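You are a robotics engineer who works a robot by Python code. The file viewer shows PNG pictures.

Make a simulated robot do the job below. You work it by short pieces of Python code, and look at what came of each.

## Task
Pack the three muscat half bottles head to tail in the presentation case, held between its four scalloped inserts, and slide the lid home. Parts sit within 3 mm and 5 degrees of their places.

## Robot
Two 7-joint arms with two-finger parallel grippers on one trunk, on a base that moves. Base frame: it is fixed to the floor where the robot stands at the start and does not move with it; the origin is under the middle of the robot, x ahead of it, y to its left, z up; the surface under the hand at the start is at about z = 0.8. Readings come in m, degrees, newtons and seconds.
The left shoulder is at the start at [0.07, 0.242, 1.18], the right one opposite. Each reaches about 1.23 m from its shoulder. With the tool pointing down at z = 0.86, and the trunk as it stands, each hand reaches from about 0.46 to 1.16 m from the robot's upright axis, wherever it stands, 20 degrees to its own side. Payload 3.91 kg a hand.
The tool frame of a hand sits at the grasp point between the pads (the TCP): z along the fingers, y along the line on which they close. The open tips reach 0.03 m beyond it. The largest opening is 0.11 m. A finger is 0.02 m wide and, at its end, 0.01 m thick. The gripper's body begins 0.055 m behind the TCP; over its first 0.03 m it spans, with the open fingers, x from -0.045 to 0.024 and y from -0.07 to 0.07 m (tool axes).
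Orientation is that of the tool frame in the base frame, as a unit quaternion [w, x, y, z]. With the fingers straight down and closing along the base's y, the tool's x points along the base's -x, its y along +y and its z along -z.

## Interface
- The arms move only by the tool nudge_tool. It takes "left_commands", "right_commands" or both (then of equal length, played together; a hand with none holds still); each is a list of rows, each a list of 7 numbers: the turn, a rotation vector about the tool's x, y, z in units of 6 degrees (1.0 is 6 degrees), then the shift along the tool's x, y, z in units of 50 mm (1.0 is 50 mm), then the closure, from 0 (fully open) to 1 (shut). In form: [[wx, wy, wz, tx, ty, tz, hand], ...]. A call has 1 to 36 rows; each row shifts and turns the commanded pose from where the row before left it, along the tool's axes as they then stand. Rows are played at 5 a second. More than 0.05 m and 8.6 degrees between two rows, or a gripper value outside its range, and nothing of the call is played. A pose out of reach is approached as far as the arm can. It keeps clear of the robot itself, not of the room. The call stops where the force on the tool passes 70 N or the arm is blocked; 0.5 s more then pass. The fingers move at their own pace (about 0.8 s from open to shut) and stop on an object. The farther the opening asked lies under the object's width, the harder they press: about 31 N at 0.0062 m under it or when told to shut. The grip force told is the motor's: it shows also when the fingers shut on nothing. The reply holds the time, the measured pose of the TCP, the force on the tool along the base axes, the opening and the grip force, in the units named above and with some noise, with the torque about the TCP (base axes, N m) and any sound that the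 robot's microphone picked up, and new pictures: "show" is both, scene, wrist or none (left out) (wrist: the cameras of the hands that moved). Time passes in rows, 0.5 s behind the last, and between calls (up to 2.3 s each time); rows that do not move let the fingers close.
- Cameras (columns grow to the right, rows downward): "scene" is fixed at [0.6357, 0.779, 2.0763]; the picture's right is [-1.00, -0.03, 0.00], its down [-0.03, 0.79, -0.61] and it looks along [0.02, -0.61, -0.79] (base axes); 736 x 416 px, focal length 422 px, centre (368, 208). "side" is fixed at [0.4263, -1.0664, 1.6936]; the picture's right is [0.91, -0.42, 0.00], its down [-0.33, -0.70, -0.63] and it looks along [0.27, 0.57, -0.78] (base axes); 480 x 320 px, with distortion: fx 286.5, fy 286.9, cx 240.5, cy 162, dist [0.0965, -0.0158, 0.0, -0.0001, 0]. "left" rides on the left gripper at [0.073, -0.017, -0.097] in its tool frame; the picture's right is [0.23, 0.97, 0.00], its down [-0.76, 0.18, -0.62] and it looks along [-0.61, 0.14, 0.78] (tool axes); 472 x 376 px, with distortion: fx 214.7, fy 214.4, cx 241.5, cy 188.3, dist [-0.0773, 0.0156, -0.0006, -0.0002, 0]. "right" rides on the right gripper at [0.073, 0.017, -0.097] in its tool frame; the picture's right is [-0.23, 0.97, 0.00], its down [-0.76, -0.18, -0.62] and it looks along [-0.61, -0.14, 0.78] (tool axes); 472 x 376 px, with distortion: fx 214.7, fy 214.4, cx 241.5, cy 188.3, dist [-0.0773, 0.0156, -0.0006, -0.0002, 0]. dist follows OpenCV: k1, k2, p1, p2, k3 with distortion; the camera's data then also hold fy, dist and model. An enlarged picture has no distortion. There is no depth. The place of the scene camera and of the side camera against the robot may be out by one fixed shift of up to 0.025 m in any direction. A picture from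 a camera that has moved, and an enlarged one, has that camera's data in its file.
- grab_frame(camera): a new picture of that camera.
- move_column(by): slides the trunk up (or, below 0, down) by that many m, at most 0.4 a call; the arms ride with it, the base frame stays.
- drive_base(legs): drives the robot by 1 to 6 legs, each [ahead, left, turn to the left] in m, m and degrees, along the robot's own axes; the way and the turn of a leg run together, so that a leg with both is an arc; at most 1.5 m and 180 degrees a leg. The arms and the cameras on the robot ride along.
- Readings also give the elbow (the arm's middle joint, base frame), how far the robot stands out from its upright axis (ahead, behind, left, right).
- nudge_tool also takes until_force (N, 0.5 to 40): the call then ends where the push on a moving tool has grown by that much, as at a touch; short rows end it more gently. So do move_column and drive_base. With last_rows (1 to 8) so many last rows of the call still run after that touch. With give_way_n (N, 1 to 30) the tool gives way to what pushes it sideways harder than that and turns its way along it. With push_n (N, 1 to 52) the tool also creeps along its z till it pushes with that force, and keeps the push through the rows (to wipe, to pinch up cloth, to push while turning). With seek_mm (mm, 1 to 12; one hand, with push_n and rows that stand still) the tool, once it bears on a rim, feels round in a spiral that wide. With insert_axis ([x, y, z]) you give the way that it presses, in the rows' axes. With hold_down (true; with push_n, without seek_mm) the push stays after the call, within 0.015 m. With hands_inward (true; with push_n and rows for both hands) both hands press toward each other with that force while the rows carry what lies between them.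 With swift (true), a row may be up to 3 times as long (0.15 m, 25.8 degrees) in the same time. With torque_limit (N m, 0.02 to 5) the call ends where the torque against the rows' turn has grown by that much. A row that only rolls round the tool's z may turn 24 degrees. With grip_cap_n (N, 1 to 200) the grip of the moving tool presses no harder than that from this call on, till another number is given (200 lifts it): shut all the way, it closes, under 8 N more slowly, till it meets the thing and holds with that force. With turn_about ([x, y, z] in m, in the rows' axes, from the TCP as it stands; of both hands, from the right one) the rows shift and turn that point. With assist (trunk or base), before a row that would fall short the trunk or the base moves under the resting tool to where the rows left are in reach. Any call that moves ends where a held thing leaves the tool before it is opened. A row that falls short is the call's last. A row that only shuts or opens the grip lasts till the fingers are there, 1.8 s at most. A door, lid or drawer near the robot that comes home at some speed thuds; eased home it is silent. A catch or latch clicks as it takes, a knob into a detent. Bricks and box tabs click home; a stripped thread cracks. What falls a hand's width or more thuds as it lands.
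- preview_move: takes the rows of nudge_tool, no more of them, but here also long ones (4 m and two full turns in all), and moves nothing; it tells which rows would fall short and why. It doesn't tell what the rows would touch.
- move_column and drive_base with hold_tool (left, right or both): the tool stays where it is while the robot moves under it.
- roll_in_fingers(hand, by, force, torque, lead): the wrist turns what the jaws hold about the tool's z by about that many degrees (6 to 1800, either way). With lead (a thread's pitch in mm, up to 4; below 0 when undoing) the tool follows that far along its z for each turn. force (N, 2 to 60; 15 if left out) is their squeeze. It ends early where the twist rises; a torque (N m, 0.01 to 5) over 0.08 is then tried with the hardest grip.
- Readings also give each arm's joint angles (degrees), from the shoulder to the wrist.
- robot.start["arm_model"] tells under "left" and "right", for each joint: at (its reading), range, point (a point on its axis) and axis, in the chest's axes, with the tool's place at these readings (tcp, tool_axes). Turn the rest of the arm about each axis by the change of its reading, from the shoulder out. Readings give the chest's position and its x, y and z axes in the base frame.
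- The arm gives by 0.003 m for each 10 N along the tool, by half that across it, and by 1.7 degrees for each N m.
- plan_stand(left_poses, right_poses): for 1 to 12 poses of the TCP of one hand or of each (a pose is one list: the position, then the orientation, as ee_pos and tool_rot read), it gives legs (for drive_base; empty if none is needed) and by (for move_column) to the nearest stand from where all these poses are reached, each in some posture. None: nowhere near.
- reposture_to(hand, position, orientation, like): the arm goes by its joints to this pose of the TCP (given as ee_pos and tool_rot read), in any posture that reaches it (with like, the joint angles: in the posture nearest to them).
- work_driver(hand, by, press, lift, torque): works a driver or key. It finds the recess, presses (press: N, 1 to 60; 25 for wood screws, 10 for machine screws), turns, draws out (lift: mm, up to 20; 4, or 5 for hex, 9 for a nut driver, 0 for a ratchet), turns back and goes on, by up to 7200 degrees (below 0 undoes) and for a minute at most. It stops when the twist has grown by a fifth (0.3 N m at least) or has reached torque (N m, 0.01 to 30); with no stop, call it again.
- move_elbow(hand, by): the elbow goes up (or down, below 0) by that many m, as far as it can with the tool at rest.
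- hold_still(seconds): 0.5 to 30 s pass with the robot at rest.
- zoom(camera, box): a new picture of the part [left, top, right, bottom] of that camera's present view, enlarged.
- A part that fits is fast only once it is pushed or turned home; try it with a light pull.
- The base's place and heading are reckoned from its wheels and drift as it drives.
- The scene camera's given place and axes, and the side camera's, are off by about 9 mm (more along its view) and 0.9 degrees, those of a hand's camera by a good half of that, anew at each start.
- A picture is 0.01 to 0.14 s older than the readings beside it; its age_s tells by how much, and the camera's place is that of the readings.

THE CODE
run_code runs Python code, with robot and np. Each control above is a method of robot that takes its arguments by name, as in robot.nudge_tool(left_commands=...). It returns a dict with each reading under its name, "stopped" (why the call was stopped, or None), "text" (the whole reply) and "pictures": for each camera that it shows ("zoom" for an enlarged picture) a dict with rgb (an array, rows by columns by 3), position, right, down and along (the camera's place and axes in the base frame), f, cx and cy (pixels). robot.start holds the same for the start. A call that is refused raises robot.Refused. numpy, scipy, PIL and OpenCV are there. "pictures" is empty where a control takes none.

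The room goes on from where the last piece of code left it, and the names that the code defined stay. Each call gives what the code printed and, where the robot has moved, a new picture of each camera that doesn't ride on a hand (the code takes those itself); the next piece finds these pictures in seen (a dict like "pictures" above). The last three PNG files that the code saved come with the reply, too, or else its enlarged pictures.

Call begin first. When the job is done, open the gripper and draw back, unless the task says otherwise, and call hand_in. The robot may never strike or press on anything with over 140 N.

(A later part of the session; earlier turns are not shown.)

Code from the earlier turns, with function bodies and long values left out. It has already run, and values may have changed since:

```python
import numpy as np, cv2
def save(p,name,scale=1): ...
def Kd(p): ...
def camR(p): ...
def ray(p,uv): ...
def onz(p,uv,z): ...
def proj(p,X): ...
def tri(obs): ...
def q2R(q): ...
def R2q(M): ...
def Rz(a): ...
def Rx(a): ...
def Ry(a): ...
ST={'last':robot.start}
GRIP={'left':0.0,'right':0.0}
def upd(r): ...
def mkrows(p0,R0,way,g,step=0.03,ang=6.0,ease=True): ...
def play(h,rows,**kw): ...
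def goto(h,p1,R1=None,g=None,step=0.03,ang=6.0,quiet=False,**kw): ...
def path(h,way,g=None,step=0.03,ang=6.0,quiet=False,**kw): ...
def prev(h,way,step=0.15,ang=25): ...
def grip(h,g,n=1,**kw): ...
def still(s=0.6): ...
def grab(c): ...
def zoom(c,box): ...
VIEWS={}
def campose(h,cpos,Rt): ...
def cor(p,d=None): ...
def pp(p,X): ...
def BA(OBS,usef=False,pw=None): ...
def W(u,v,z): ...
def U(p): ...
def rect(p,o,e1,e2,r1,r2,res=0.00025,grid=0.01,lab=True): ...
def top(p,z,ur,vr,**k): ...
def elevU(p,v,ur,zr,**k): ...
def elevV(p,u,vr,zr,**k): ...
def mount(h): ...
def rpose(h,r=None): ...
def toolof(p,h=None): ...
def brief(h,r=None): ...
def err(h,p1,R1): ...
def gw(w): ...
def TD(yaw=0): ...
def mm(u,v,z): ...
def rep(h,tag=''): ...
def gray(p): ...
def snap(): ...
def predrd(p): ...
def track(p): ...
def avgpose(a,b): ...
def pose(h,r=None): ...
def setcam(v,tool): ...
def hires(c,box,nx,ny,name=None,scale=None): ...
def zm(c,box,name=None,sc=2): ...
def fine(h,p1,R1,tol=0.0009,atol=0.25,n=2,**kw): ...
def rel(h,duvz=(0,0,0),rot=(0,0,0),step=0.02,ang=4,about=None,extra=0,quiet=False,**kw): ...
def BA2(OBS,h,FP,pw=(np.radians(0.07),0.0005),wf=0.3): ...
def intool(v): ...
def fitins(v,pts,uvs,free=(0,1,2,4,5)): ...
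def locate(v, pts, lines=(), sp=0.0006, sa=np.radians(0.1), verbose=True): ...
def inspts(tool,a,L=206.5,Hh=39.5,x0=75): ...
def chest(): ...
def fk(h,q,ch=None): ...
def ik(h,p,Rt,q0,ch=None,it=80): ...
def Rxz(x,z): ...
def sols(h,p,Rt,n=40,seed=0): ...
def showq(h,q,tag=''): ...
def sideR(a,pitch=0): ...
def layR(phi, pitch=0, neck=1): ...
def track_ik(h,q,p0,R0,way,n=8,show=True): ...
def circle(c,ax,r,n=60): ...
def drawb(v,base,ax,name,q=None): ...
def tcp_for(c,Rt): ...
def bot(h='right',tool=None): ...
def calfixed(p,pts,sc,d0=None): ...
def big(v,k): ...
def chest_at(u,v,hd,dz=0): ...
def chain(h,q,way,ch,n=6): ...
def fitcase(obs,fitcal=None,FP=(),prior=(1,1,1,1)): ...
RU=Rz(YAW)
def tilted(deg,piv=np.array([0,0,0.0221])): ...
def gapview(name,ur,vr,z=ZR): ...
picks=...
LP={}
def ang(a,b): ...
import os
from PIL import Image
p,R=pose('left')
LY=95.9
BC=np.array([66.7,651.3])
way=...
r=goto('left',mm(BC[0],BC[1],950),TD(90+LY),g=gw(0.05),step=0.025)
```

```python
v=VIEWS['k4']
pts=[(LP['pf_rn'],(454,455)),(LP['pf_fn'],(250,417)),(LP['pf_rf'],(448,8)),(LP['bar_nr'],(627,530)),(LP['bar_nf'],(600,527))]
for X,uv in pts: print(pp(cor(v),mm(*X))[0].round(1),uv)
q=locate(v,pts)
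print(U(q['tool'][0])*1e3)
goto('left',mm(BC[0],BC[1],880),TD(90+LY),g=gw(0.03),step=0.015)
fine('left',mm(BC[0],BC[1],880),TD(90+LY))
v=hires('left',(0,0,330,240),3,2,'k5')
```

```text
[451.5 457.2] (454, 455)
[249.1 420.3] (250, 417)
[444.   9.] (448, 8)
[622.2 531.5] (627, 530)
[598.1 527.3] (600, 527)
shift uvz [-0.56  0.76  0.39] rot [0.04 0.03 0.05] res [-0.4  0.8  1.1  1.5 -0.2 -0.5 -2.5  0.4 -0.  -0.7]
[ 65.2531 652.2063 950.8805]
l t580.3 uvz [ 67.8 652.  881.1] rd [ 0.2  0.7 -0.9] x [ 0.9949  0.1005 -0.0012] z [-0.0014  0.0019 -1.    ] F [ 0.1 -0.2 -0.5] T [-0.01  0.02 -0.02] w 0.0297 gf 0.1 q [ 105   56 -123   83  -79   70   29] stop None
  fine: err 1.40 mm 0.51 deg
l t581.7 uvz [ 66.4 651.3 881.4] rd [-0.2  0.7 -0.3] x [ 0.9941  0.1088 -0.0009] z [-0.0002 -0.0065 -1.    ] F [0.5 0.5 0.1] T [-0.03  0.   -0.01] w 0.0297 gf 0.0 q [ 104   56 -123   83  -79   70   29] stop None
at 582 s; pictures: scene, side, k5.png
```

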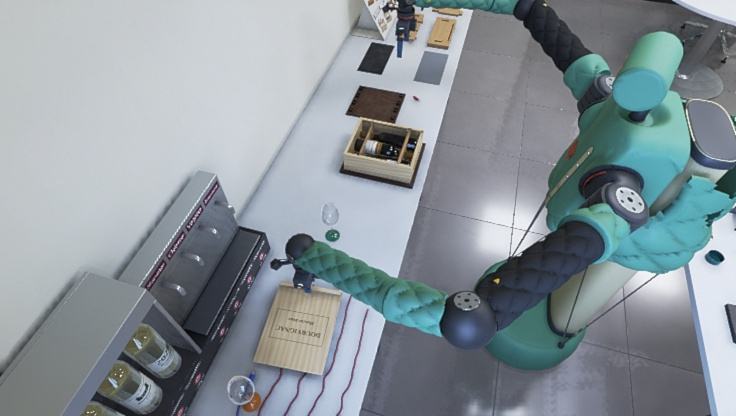

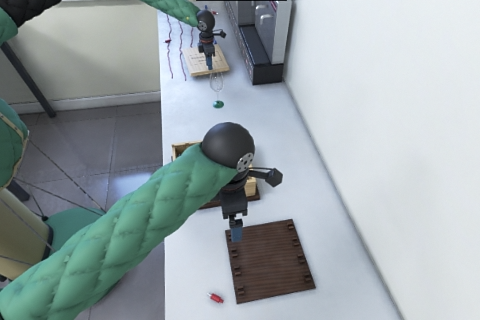

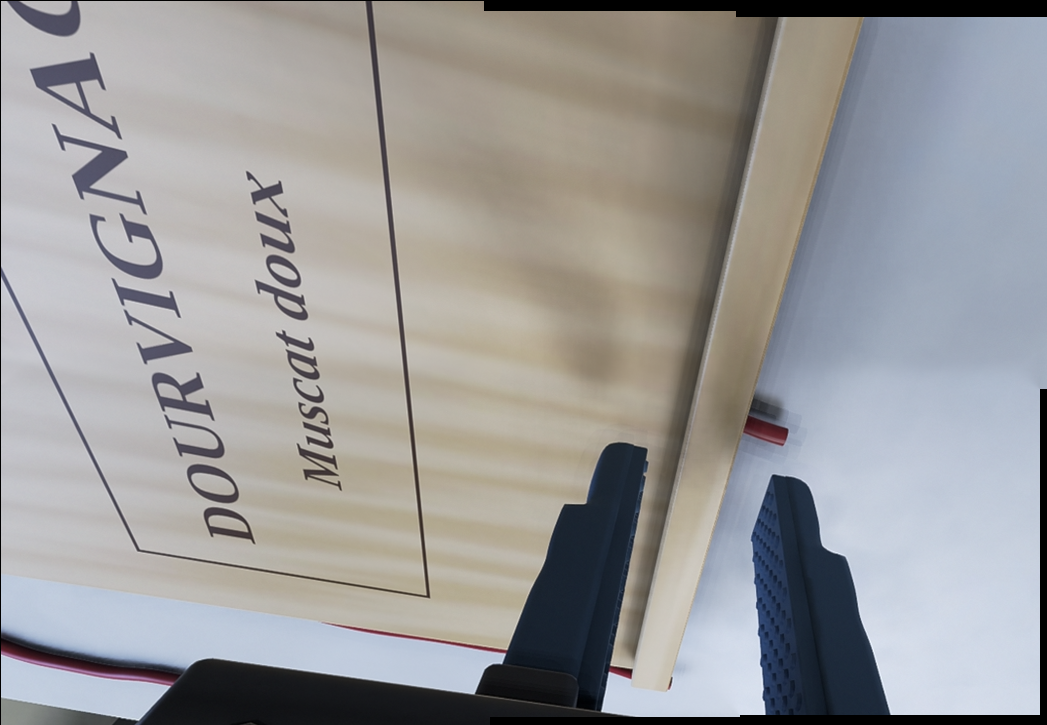

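```python
v=VIEWS['k5']
pts=[(LP['pf_rn'],(428,597)),(LP['pf_fn'],(138,550)),(LP['bar_nr'],(668,690)),(LP['bar_nf'],(633,686))]
lines=[(LP['bar_nr'],LP['bar_fr'],(861,20)),(LP['bar_nf'],LP['bar_ff'],(778,20)),(LP['pf_rn'],LP['pf_rf'],(369,2)),(LP['pf_fn'],LP['pf_ff'],(2,273))]
q=locate(v,pts,lines)
print(U(q['tool'][0])*1e3)
def rayt(v,px):
    c=cor(v); tp_,Rt=v['tool']
    d=np.array(c['along'])+np.array(c['right'])*(px[0]-c['cx'])/c['f']+np.array(c['down'])*(px[1]-c['cy'])/c.get('fy',c['f'])
    return Rt.T@(np.array(c['position'])-tp_)*1e3, Rt.T@d
for px in [(646,447),(773,475),(752,538),(612,443),(800,479)]:
    o,d=rayt(v,px)
    print(px,[ (o+d*(z-o[2])/d[2]).round(1) for z in (28,30,32)])
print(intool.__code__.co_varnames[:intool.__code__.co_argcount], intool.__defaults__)
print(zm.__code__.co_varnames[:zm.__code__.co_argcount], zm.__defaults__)
```

```text
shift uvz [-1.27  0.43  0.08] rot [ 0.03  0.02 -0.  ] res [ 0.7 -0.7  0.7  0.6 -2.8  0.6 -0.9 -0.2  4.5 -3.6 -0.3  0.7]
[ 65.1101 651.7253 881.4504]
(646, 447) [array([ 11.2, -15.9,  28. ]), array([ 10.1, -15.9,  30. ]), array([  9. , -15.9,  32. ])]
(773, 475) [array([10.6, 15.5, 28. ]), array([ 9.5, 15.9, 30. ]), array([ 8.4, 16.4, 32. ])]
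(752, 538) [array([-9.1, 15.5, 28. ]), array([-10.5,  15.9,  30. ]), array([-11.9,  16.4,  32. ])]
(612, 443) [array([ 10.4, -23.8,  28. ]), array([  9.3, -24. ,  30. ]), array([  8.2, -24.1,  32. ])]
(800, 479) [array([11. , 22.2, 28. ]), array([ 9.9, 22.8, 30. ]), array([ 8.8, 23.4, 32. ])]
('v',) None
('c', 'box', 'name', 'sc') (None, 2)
at 582 s; pictures: none, as the robot has not moved
```

```python
r=goto('left',mm(BC[0]+0.7,BC[1]-0.3,862),TD(90+LY),g=gw(0.024),step=0.008)
r=goto('left',mm(BC[0]+0.7,BC[1]-0.3,857.3),TD(90+LY),step=0.0015,until_force=3)
still(0.6); brief('left')
v=hires('left',(0,0,330,260),3,2,'k6')
```

```text
l t582.8 uvz [ 68.4 651.7 860.2] rd [-0.5  0.3 -0.8] x [0.9949 0.1013 0.0022] z [ 0.0018  0.0036 -1.    ] F [-0.  -0.6 -0.2] T [ 0.    0.02 -0.01] w 0.0236 gf 0.0 q [ 103   55 -123   82  -80   68   29] stop None
l t584.0 uvz [ 65.7 650.9 857.9] rd [-0.3  0.   0.2] x [0.9949 0.101  0.0033] z [ 0.0028  0.0049 -1.    ] F [-0.1 -0.5 -1. ] T [ 0.01  0.   -0.02] w 0.0236 gf 0.0 q [ 103   55 -123   83  -80   68   29] stop None
l t584.6 uvz [ 65.8 650.8 858. ] rd [-0.3 -0.   0.2] x [0.9949 0.1009 0.0033] z [ 0.0028  0.0048 -1.    ] F [0.3 0.5 1. ] T [-0.   -0.03  0.02] w 0.0236 gf 0.1 q [ 103   55 -123   83  -80   68   29] stop None
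at 585 s; pictures: scene, side, k6.png
```

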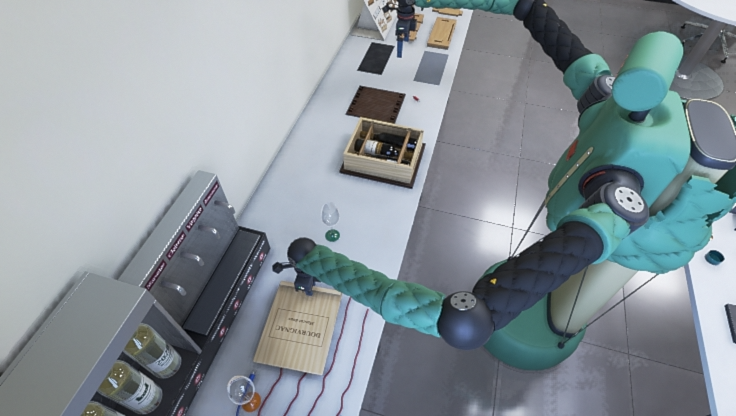

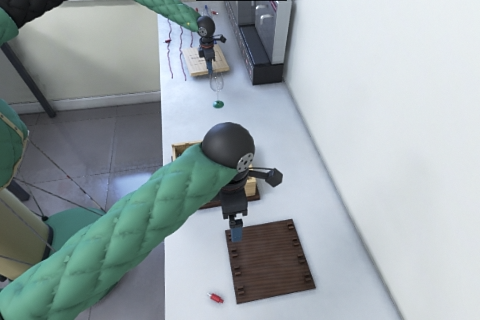

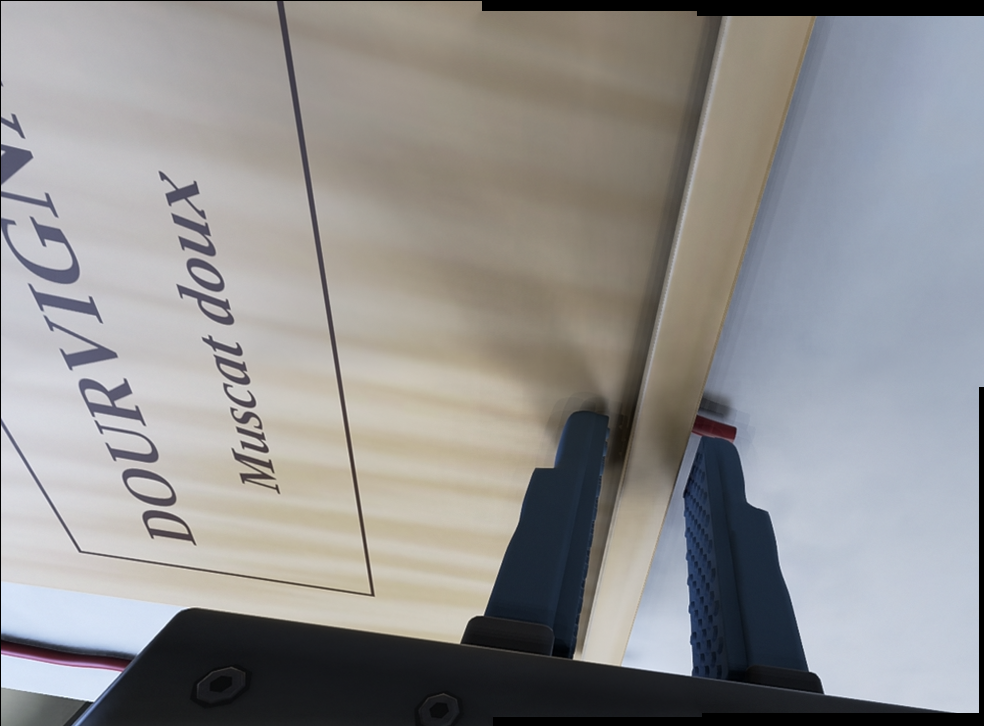

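```python
v=VIEWS['k6']
pts=[(LP['pf_rn'],(373,595)),(LP['pf_fn'],(80,551))]
lines=[(LP['pf_rn'],LP['pf_rf'],(280,2)),(LP['pf_fn'],LP['pf_ff'],(2,424))]
q=locate(v,pts,lines)
print(U(q['tool'][0])*1e3)
def atz(v,px,z):
    o,d=rayt(v,px); return (o+d*(z-o[2])/d[2])
for zz in (30.5,31.5,32.5):
    a,b=atz(v,(373,595),zz),atz(v,(80,551),zz); print(zz,a.round(1),b.round(1),np.linalg.norm(a-b).round(1))
for px in [(722,18),(815,18),(582,655),(622,660),(625,460),(682,462)]:
    print(px, atz(v,px,19.3).round(1))
z=zm('left',(170,110,290,210),'g0',2)
```

```text
shift uvz [-0.57  0.29  0.77] rot [0.03 0.03 0.04] res [-0.6  0.   0.1  0.8  0.1 -0.1]
[ 65.189  651.1266 858.7641]
30.5 [-76.1 -80.   30.5] [ -75.7 -168.7   30.5] 88.6
31.5 [-77.4 -80.6  31.5] [ -76.9 -169.9   31.5] 89.4
32.5 [-78.6 -81.1  32.5] [ -78.1 -171.2   32.5] 90.1
(722, 18) [88.4 -6.7 19.3]
(815, 18) [91.7  7.4 19.3]
(582, 655) [-77.9  -6.6  19.3]
(622, 660) [-77.5   7.4  19.3]
(625, 460) [ 4.3 -6.7 19.3]
(682, 462) [ 7.   7.5 19.3]
at 585 s; pictures: g0.png
```

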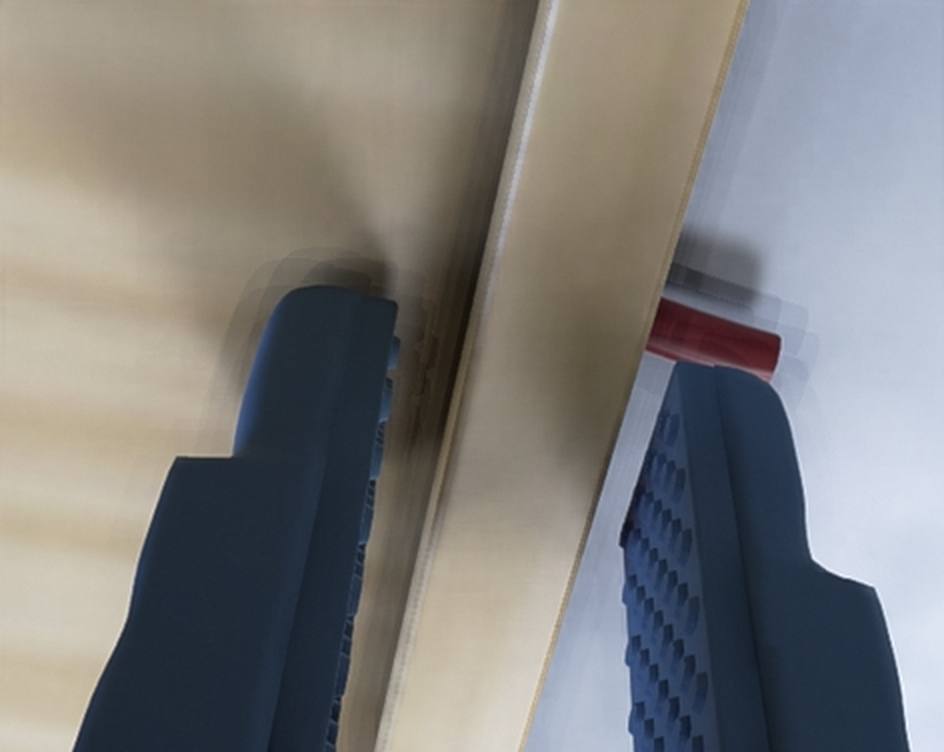

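```python
r=rel('left',(0.8,0,-2.0),step=0.001,extra=2,until_force=2.5)
still(0.6); brief('left')
v=hires('left',(0,0,330,260),3,2,'k7')
```

```text
l t586.0 uvz [ 66.6 651.6 856.8] rd [-0.8  0.5 -0.3] x [0.9948 0.1019 0.0027] z [ 0.0022  0.0048 -1.    ] F [-1.1  0.1 -1. ] T [-0.01 -0.01  0.02] w 0.0236 gf 0.2 q [ 103   55 -123   83  -80   68   29] stop None
l t586.6 uvz [ 66.6 651.6 856.8] rd [-0.8  0.4 -0.3] x [0.9948 0.1018 0.0027] z [ 0.0022  0.0048 -1.    ] F [0.5 0.4 0.1] T [0.01 0.03 0.  ] w 0.0236 gf 0.1 q [ 103   55 -123   83  -80   68   29] stop None
at 587 s; pictures: scene, side, k7.png
```

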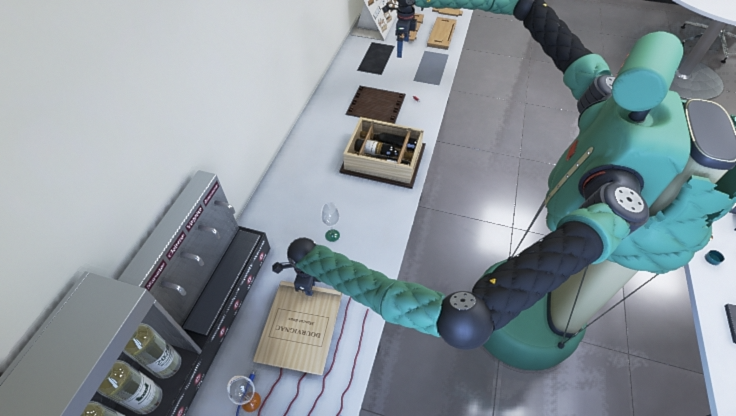

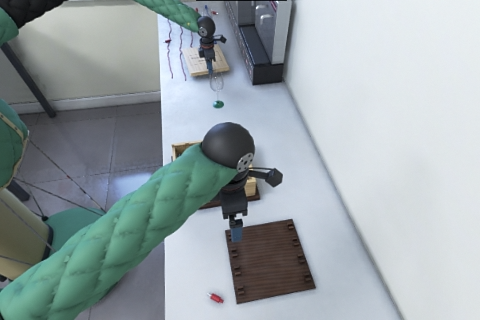

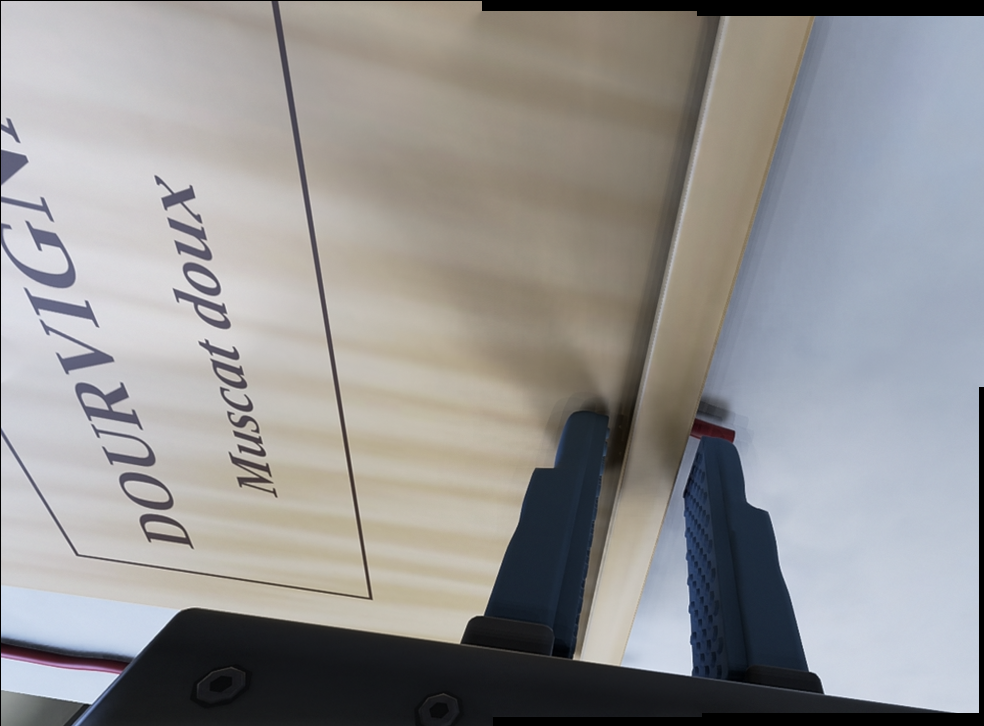

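```python
r=rel('left',(0,0,-1.5),step=0.0008,extra=2,until_force=2.5)
still(0.6); brief('left')
v=hires('left',(0,0,330,260),3,2,'k8')
```

```text
l t587.7 uvz [ 67.8 650.2 854.9] rd [-0.3  0.2 -0.8] x [0.9949 0.101  0.0032] z [ 0.0027  0.0047 -1.    ] F [-0.2 -1.8  1.7] T [-0.01 -0.01  0.  ] w 0.0235 gf 0.1 q [ 103   55 -123   82  -80   68   29] stop None
l t588.3 uvz [ 67.8 650.5 854.9] rd [-0.2  0.2 -0.8] x [0.9949 0.1011 0.0033] z [ 0.0029  0.0037 -1.    ] F [ 1.  -0.7  2.8] T [-0.02  0.04  0.03] w 0.0235 gf 0.1 q [ 102   55 -123   82  -80   68   29] stop None
at 588 s; pictures: scene, side, k8.png
```

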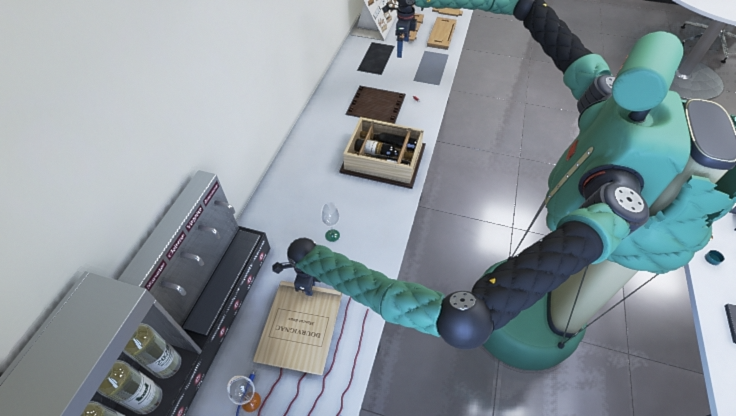

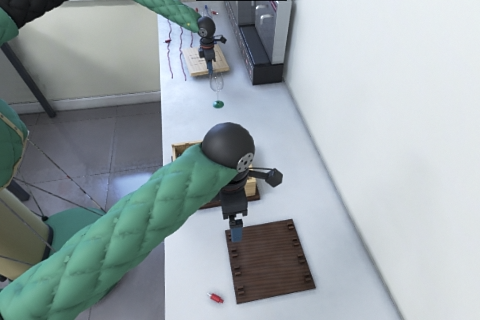

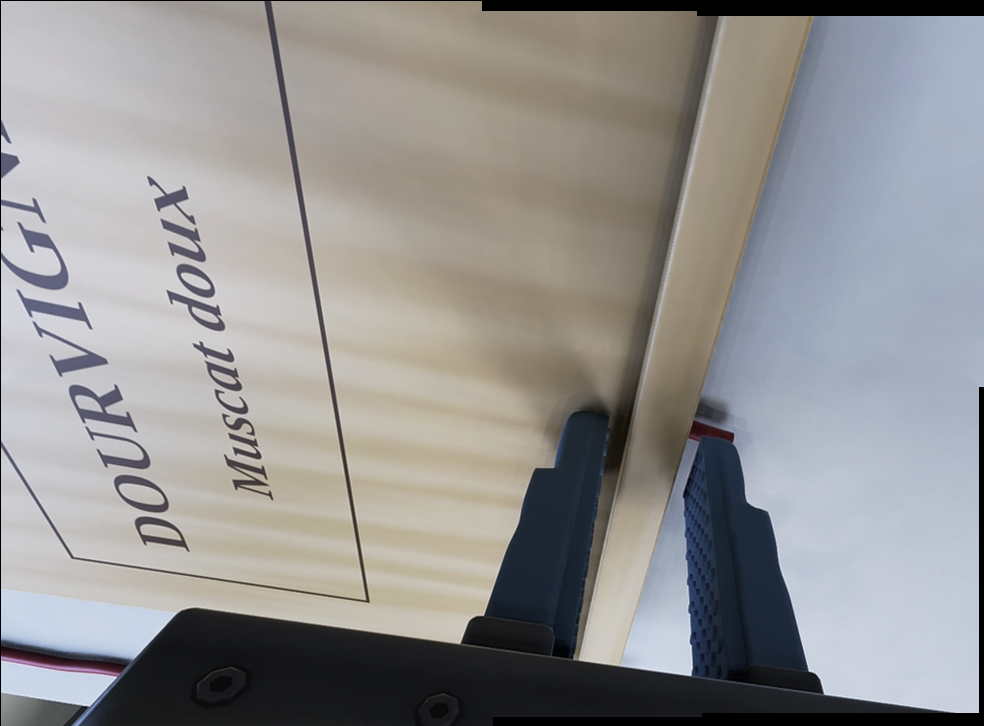

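```python
r=rel('left',(0,0,0.7),step=0.001,extra=2)
brief('left')
grip('left',gw(0.018),n=2)
r=robot.nudge_tool(left_commands=[[0,0,0,0,0,0,1.0]]*3,grip_cap_n=200); upd(r); GRIP['left']=1.0
still(0.8); brief('left'); print(ST['last']['left_mean force'])
v=hires('left',(0,0,330,260),3,2,'k9')
```

```text
l t589.0 uvz [ 67.7 650.6 854.9] rd [-0.3  0.2 -0.8] x [0.9949 0.1012 0.0032] z [ 0.0028  0.0045 -1.    ] F [ 0.3 -0.3  1.8] T [ 0.04  0.01 -0.03] w 0.0235 gf 0.0 q [ 103   55 -123   82  -80   68   29] stop None
l t589.0 uvz [ 67.7 650.6 854.9] rd [-0.3  0.2 -0.8] x [0.9949 0.1012 0.0032] z [ 0.0028  0.0045 -1.    ] F [ 0.3 -0.3  1.8] T [ 0.04  0.01 -0.03] w 0.0235 gf 0.0 q [ 103   55 -123   82  -80   68   29] stop None
l t590.0 uvz [ 66.7 650.4 855.1] rd [ 1.   0.1 -1. ] x [0.995  0.1003 0.0004] z [-0.0001  0.0048 -1.    ] F [-0.5 -0.2  1.6] T [-0.01  0.04  0.  ] w 0.0179 gf 0.1 q [ 102   55 -123   82  -80   68   29] stop None
l t592.0 uvz [ 66.8 650.7 855.2] rd [ 1.   0.2 -1.1] x [ 0.9949  0.1007 -0.0004] z [-0.0008  0.0046 -1.    ] F [-0.7  1.8  1.8] T [ 0.   -0.01  0.02] w 0.0134 gf 31.2 q [ 102   55 -123   82  -80   68   29] stop None
[-0.03, 0.9, 2.07]
at 592 s; pictures: scene, side, k9.png
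```

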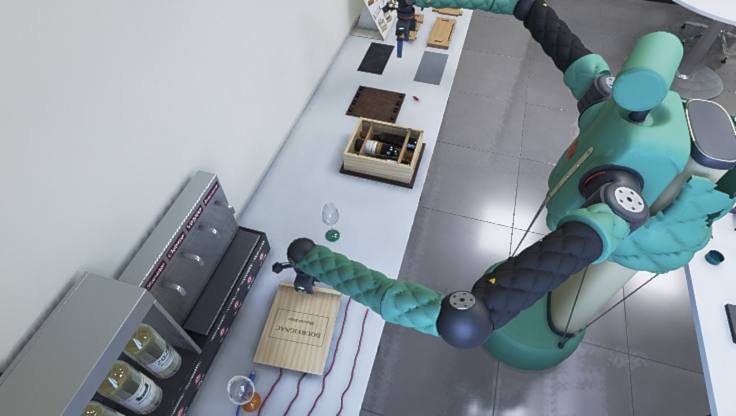

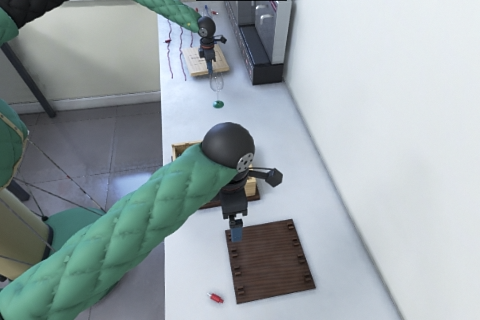

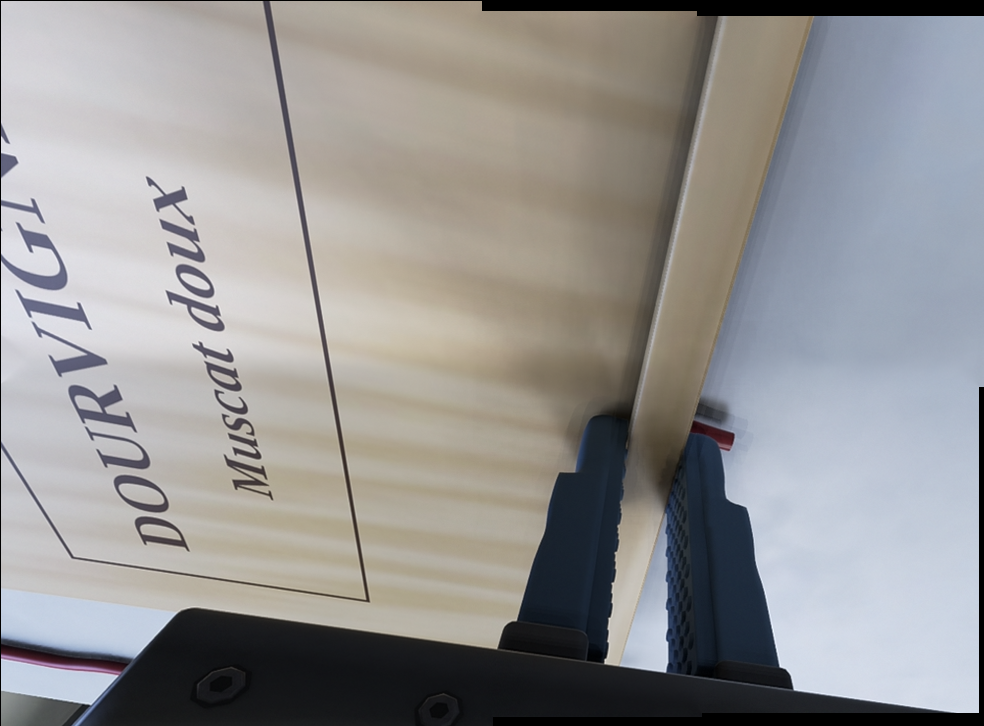

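```python
r=rel('left',(0,0,16),step=0.0015,extra=2)
still(1.0); brief('left'); print(ST['last']['left_mean force'])
v=hires('left',(0,0,330,260),3,2,'k10')
z=zm('side',(175,15,245,85),'sd',2)
z=zm('scene',(235,260,365,390),'sc',2)
```

```text
l t594.9 uvz [ 67.3 649.9 872. ] rd [-0.1  0.3 -0.6] x [ 0.9949  0.1013 -0.0008] z [-0.0007 -0.0009 -1.    ] F [-0.3  0.4 -1.7] T [-0.17 -0.    0.  ] w 0.0134 gf 30.5 q [ 103   55 -122   83  -80   69   29] stop None
l t595.9 uvz [ 67.3 650.  871.9] rd [-0.1  0.3 -0.7] x [ 0.9948  0.1014 -0.0008] z [-0.0007 -0.001  -1.    ] F [ 0.4  0.1 -1.9] T [-0.18  0.01  0.02] w 0.0134 gf 31.0 q [ 103   55 -122   83  -80   69   29] stop None
[0.14, 0.13, -1.36]
at 596 s; pictures: scene, side, k10.png, sd.png, sc.png
```

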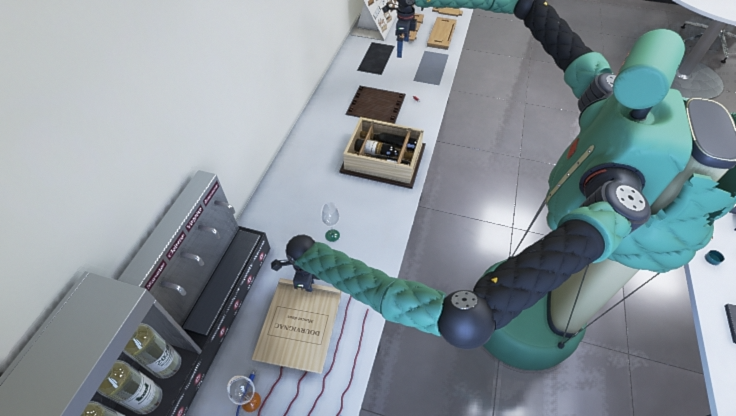

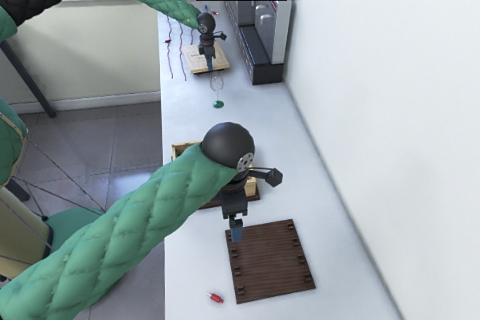

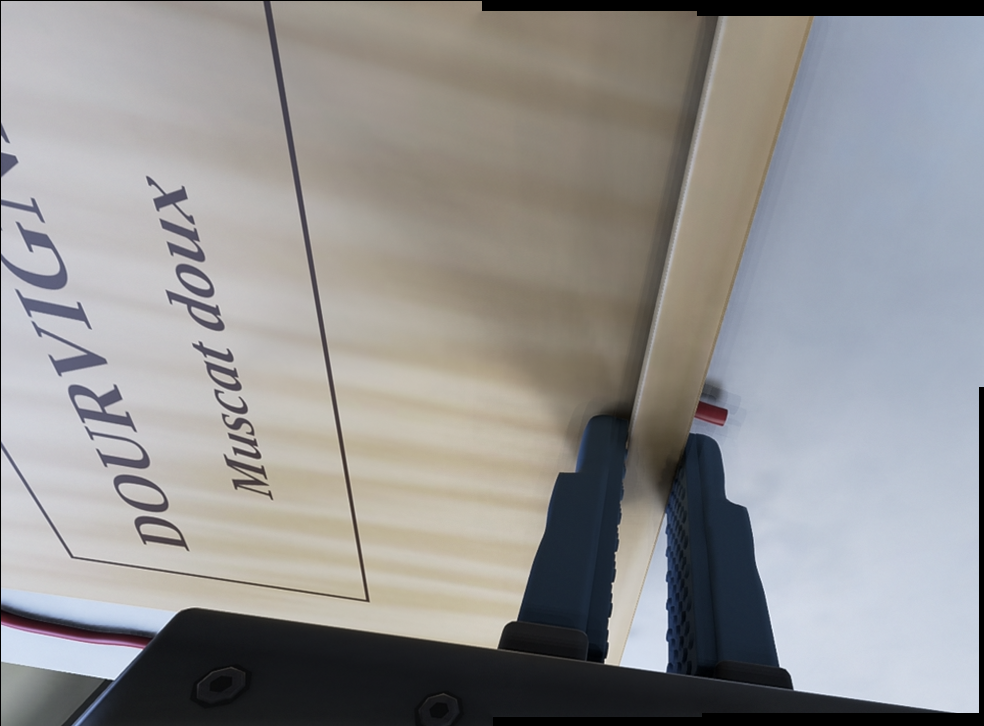

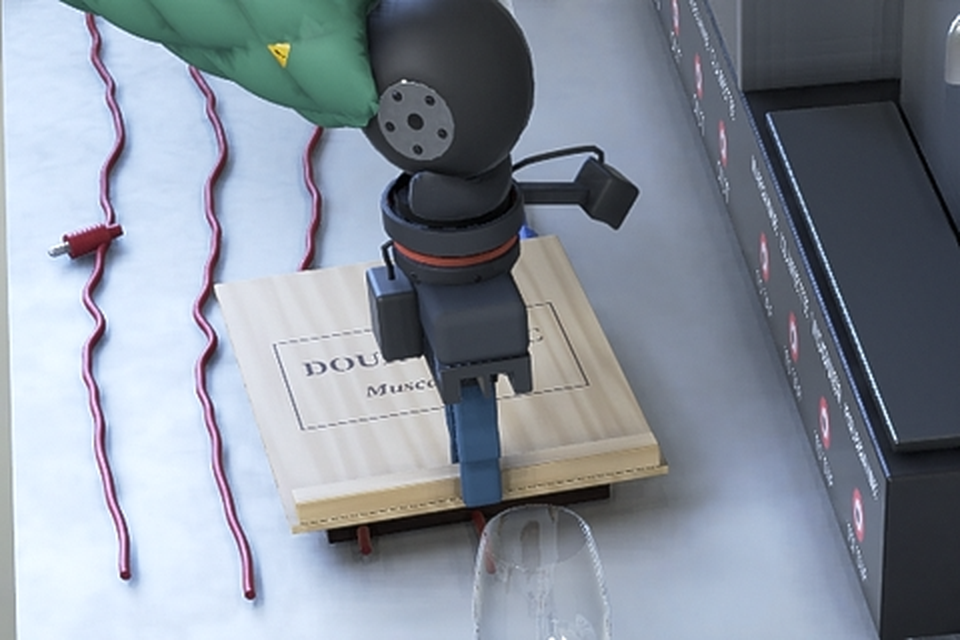

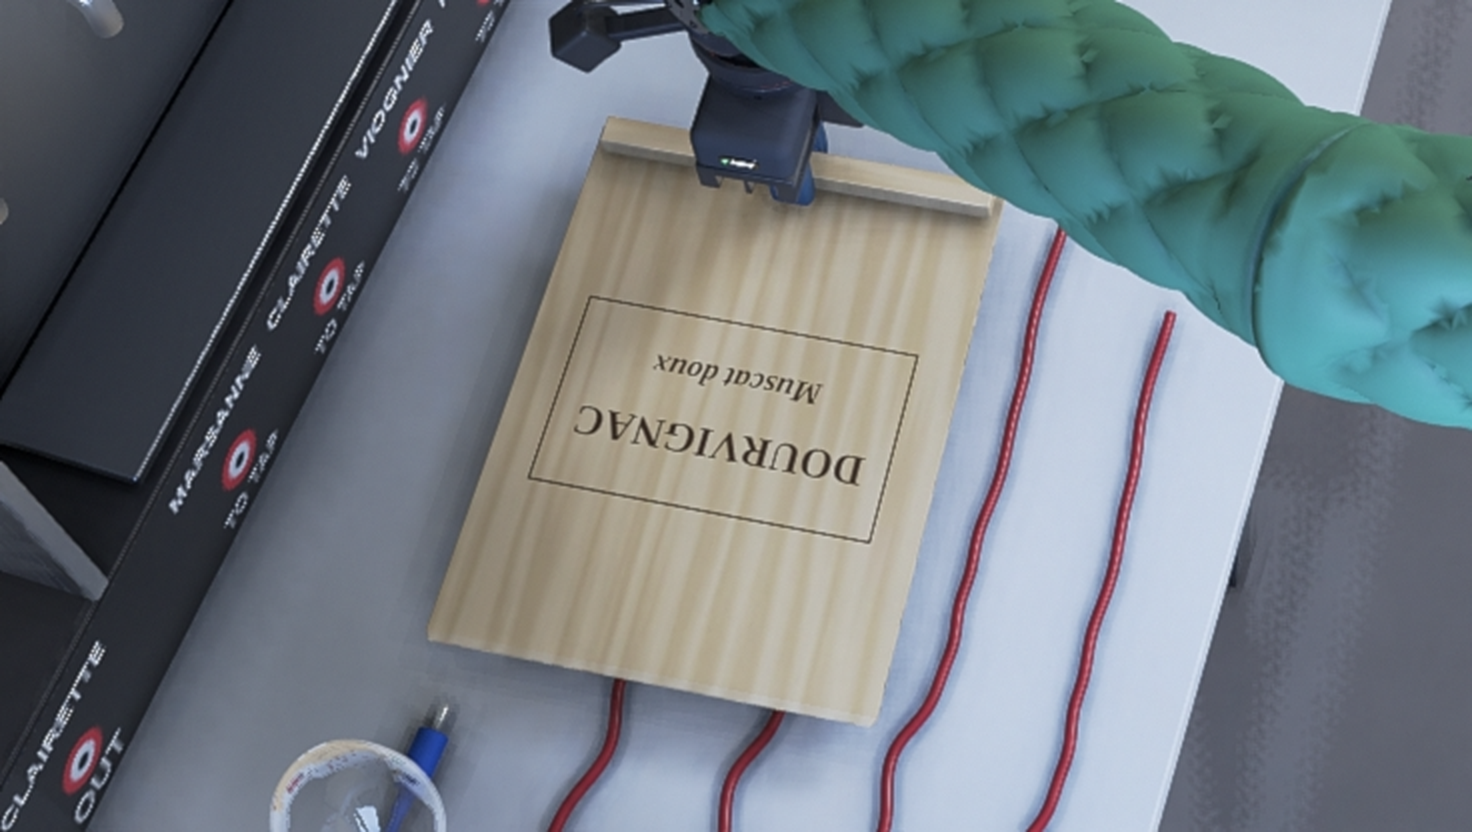

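```python
print(ST['last']['stands out'], ST['last']['trunk travel left (down, up)'], ST['last']['chest position'])
way=[(mm(67,650,900),TD(185.8)),(mm(20,615,905),TD(185.8)),(mm(0,610,1060),TD(185.8)),(mm(-250,560,1060),TD(185.8)),(mm(-340,330,1050),TD(135)),(mm(-390,100,1000),TD(90)),(mm(-400,0,960),TD(90)),(mm(-400,0,921),TD(90)),(mm(-128,0,921),TD(90))]
r=prev('left',way)
```

```text
[0.954, 0.27, 0.761, 0.776] [-0.63, 0.31] [-0.1094, -0.1338, 1.1843]
15 rows: left hand would fall short: row 9, 10, 11 (row 9: joint 4 at its end (1 is at the shoulder); short by 0.039 m and 8.0 degrees; another posture of the arm reaches the last pose; with assist the robot looks for a place from which the rows are in reach)
at 596 s; pictures: scene, side
```

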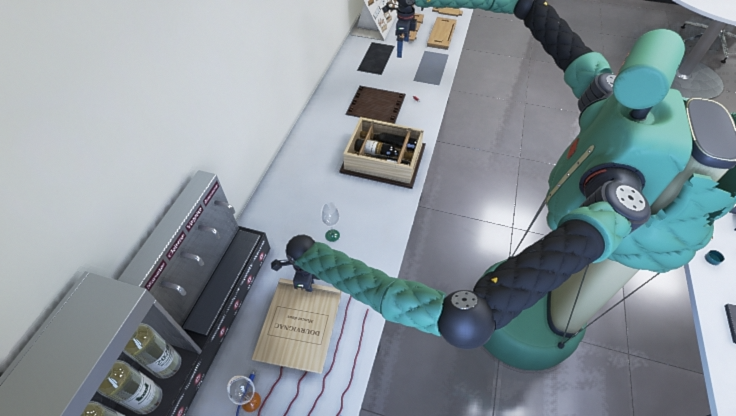

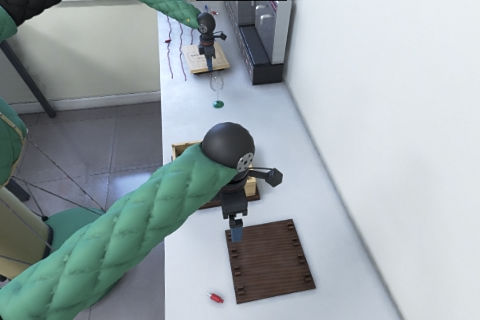

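```python
vs=zm('side',(175,15,245,125),'sd',1); vc=zm('scene',(305,190,355,250),'sc',1)
way=[(mm(67,650,900),TD(185.8)),(mm(20,615,905),TD(185.8)),(mm(0,610,1100),TD(185.8)),(mm(-170,560,1100),TD(185.8)),(mm(-220,330,1100),TD(140)),(mm(-270,60,1080),TD(90)),(mm(-330,0,990),TD(90)),(mm(-398,0,950),TD(90)),(mm(-398,0,921),TD(90)),(mm(-128,0,921),TD(90))]
r=prev('left',way)
```

```text
15 rows: every row is in reach
at 596 s; pictures: scene, side, sd.png, sc.png
```

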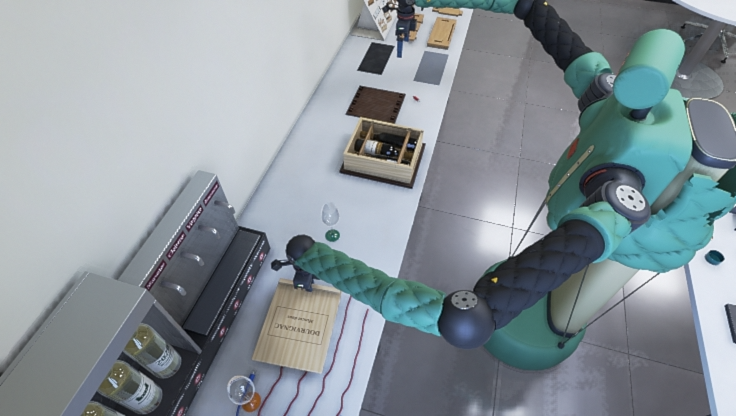

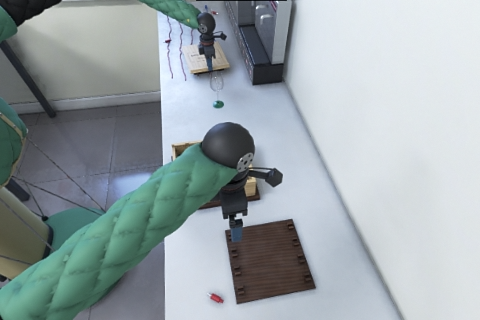

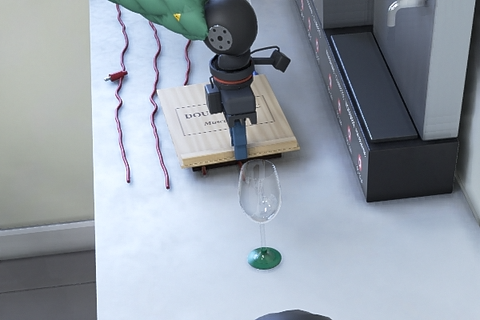

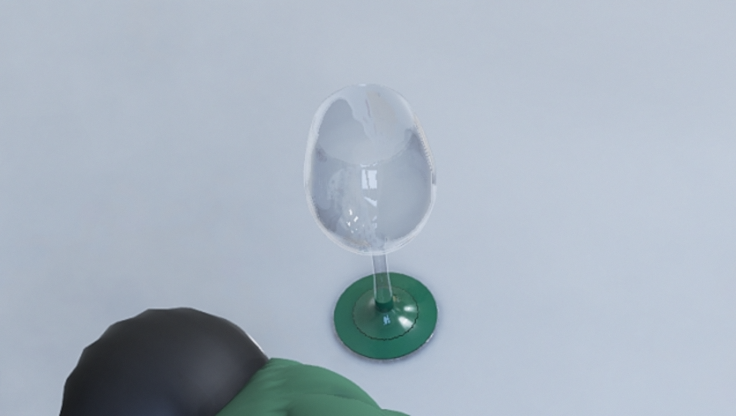

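```python
foot=U(onz(cor(vs),(265,258),0.802))*1e3; print('foot',foot)
for z in (980,1000,1020): print(z, pp(cor(vs),mm(foot[0],foot[1],z))[0])
r=path('left',way[:2],step=0.008,ang=3)
r=path('left',way[2:3],step=0.012,ang=3)
brief('left')
z=zm('left',(0,0,330,260),'g1',2)
```

```text
foot [ 77.4655 416.6524 802.    ]
980 [257.3927 158.9391]
1000 [256.4282 146.3797]
1020 [255.4384 133.4904]
l t599.2 uvz [ 20.8 614.8 904.4] rd [-0.8  0.4 -0.4] x [ 0.9949  0.1008 -0.0003] z [-0.0004  0.001  -1.    ] F [-0.5  0.2 -2. ] T [-0.16 -0.05 -0.01] w 0.0134 gf 30.8 q [ 108   59 -123   93  -82   71   36] stop None
l t603.8 uvz [  -0.7  610.9 1100.2] rd [-0.3  1.4  0.4] x [ 0.9949  0.1005 -0.0002] z [-0.0003  0.0009 -1.    ] F [-0.2  0.4 -1.9] T [-0.17 -0.02 -0.02] w 0.0134 gf 30.9 q [ 120   61 -119   96  -76   87   36] stop None
l t603.8 uvz [  -0.7  610.9 1100.2] rd [-0.3  1.4  0.4] x [ 0.9949  0.1005 -0.0002] z [-0.0003  0.0009 -1.    ] F [-0.2  0.4 -1.9] T [-0.17 -0.02 -0.02] w 0.0134 gf 30.9 q [ 120   61 -119   96  -76   87   36] stop None
at 604 s; pictures: scene, side, g1.png
```

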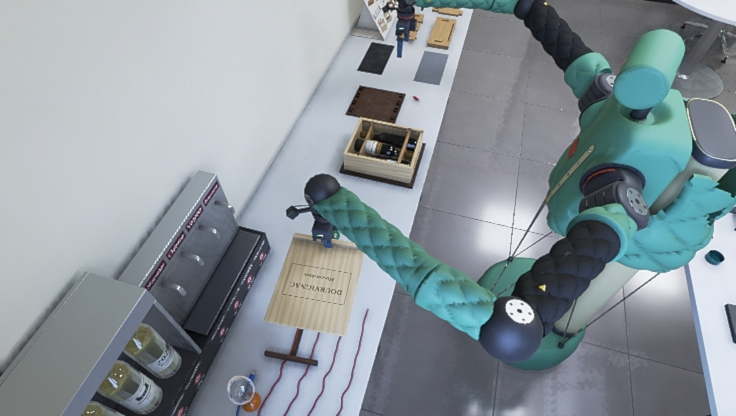

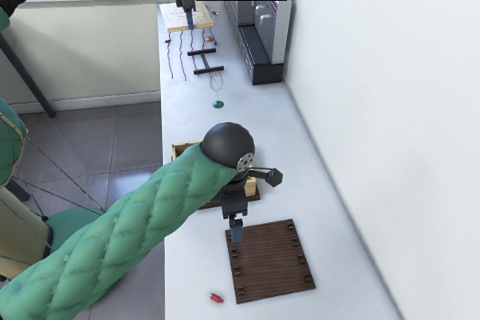

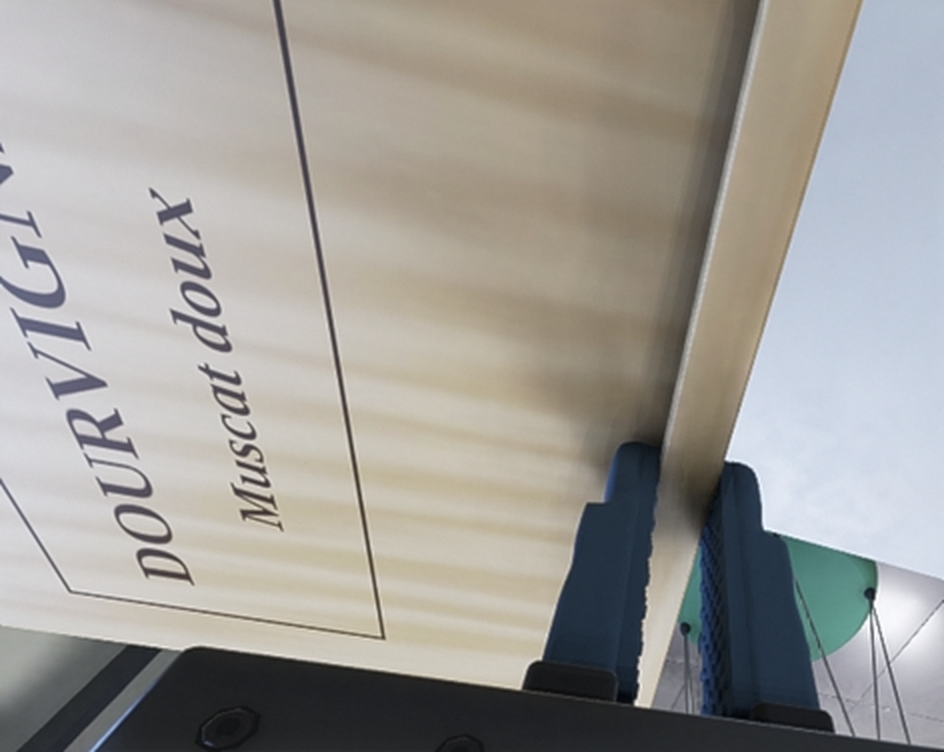

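```python
r=path('left',way[3:6],step=0.015,ang=2.5)
z=zm('left',(0,0,330,260),'g2',2)
r=path('left',[(mm(-330,0,990),TD(90)),(mm(-398,0,955),TD(90))],step=0.012,ang=2.5)
brief('left')
print(ST['last']['right_elbow'],U(ST['last']['right_elbow'])*1e3, U(ST['last']['left_elbow'])*1e3)
v=hires('left',(0,0,330,260),3,2,'k11')
```

```text
l t615.7 uvz [-269.4   58.4 1079.1] rd [-0.7 -0.4  0.1] x [ 0.0058 -1.      0.0008] z [ 0.0017 -0.0008 -1.    ] F [-0.2  0.6 -1.7] T [0.02 0.15 0.  ] w 0.0134 gf 31.0 q [ 114   23 -102  125  -73   76    9] stop None
l t620.7 uvz [-398.     2.5  954.2] rd [-0.4  0.6 -0.3] x [-0.0023 -1.     -0.0039] z [-0.002   0.0039 -1.    ] F [-0.2  0.  -1.3] T [0.02 0.16 0.02] w 0.0134 gf 31.0 q [ 108    8 -108  133  -87   67   31] stop None
l t620.7 uvz [-398.     2.5  954.2] rd [-0.4  0.6 -0.3] x [-0.0023 -1.     -0.0039] z [-0.002   0.0039 -1.    ] F [-0.2  0.  -1.3] T [0.02 0.16 0.02] w 0.0134 gf 31.0 q [ 108    8 -108  133  -87   67   31] stop None
[0.0582, -0.8928, 1.2411] [-424.6215 -557.041  1241.1   ] [-203.3699  417.3898 1342.8   ]
at 621 s; pictures: scene, side, g2.png, k11.png
```

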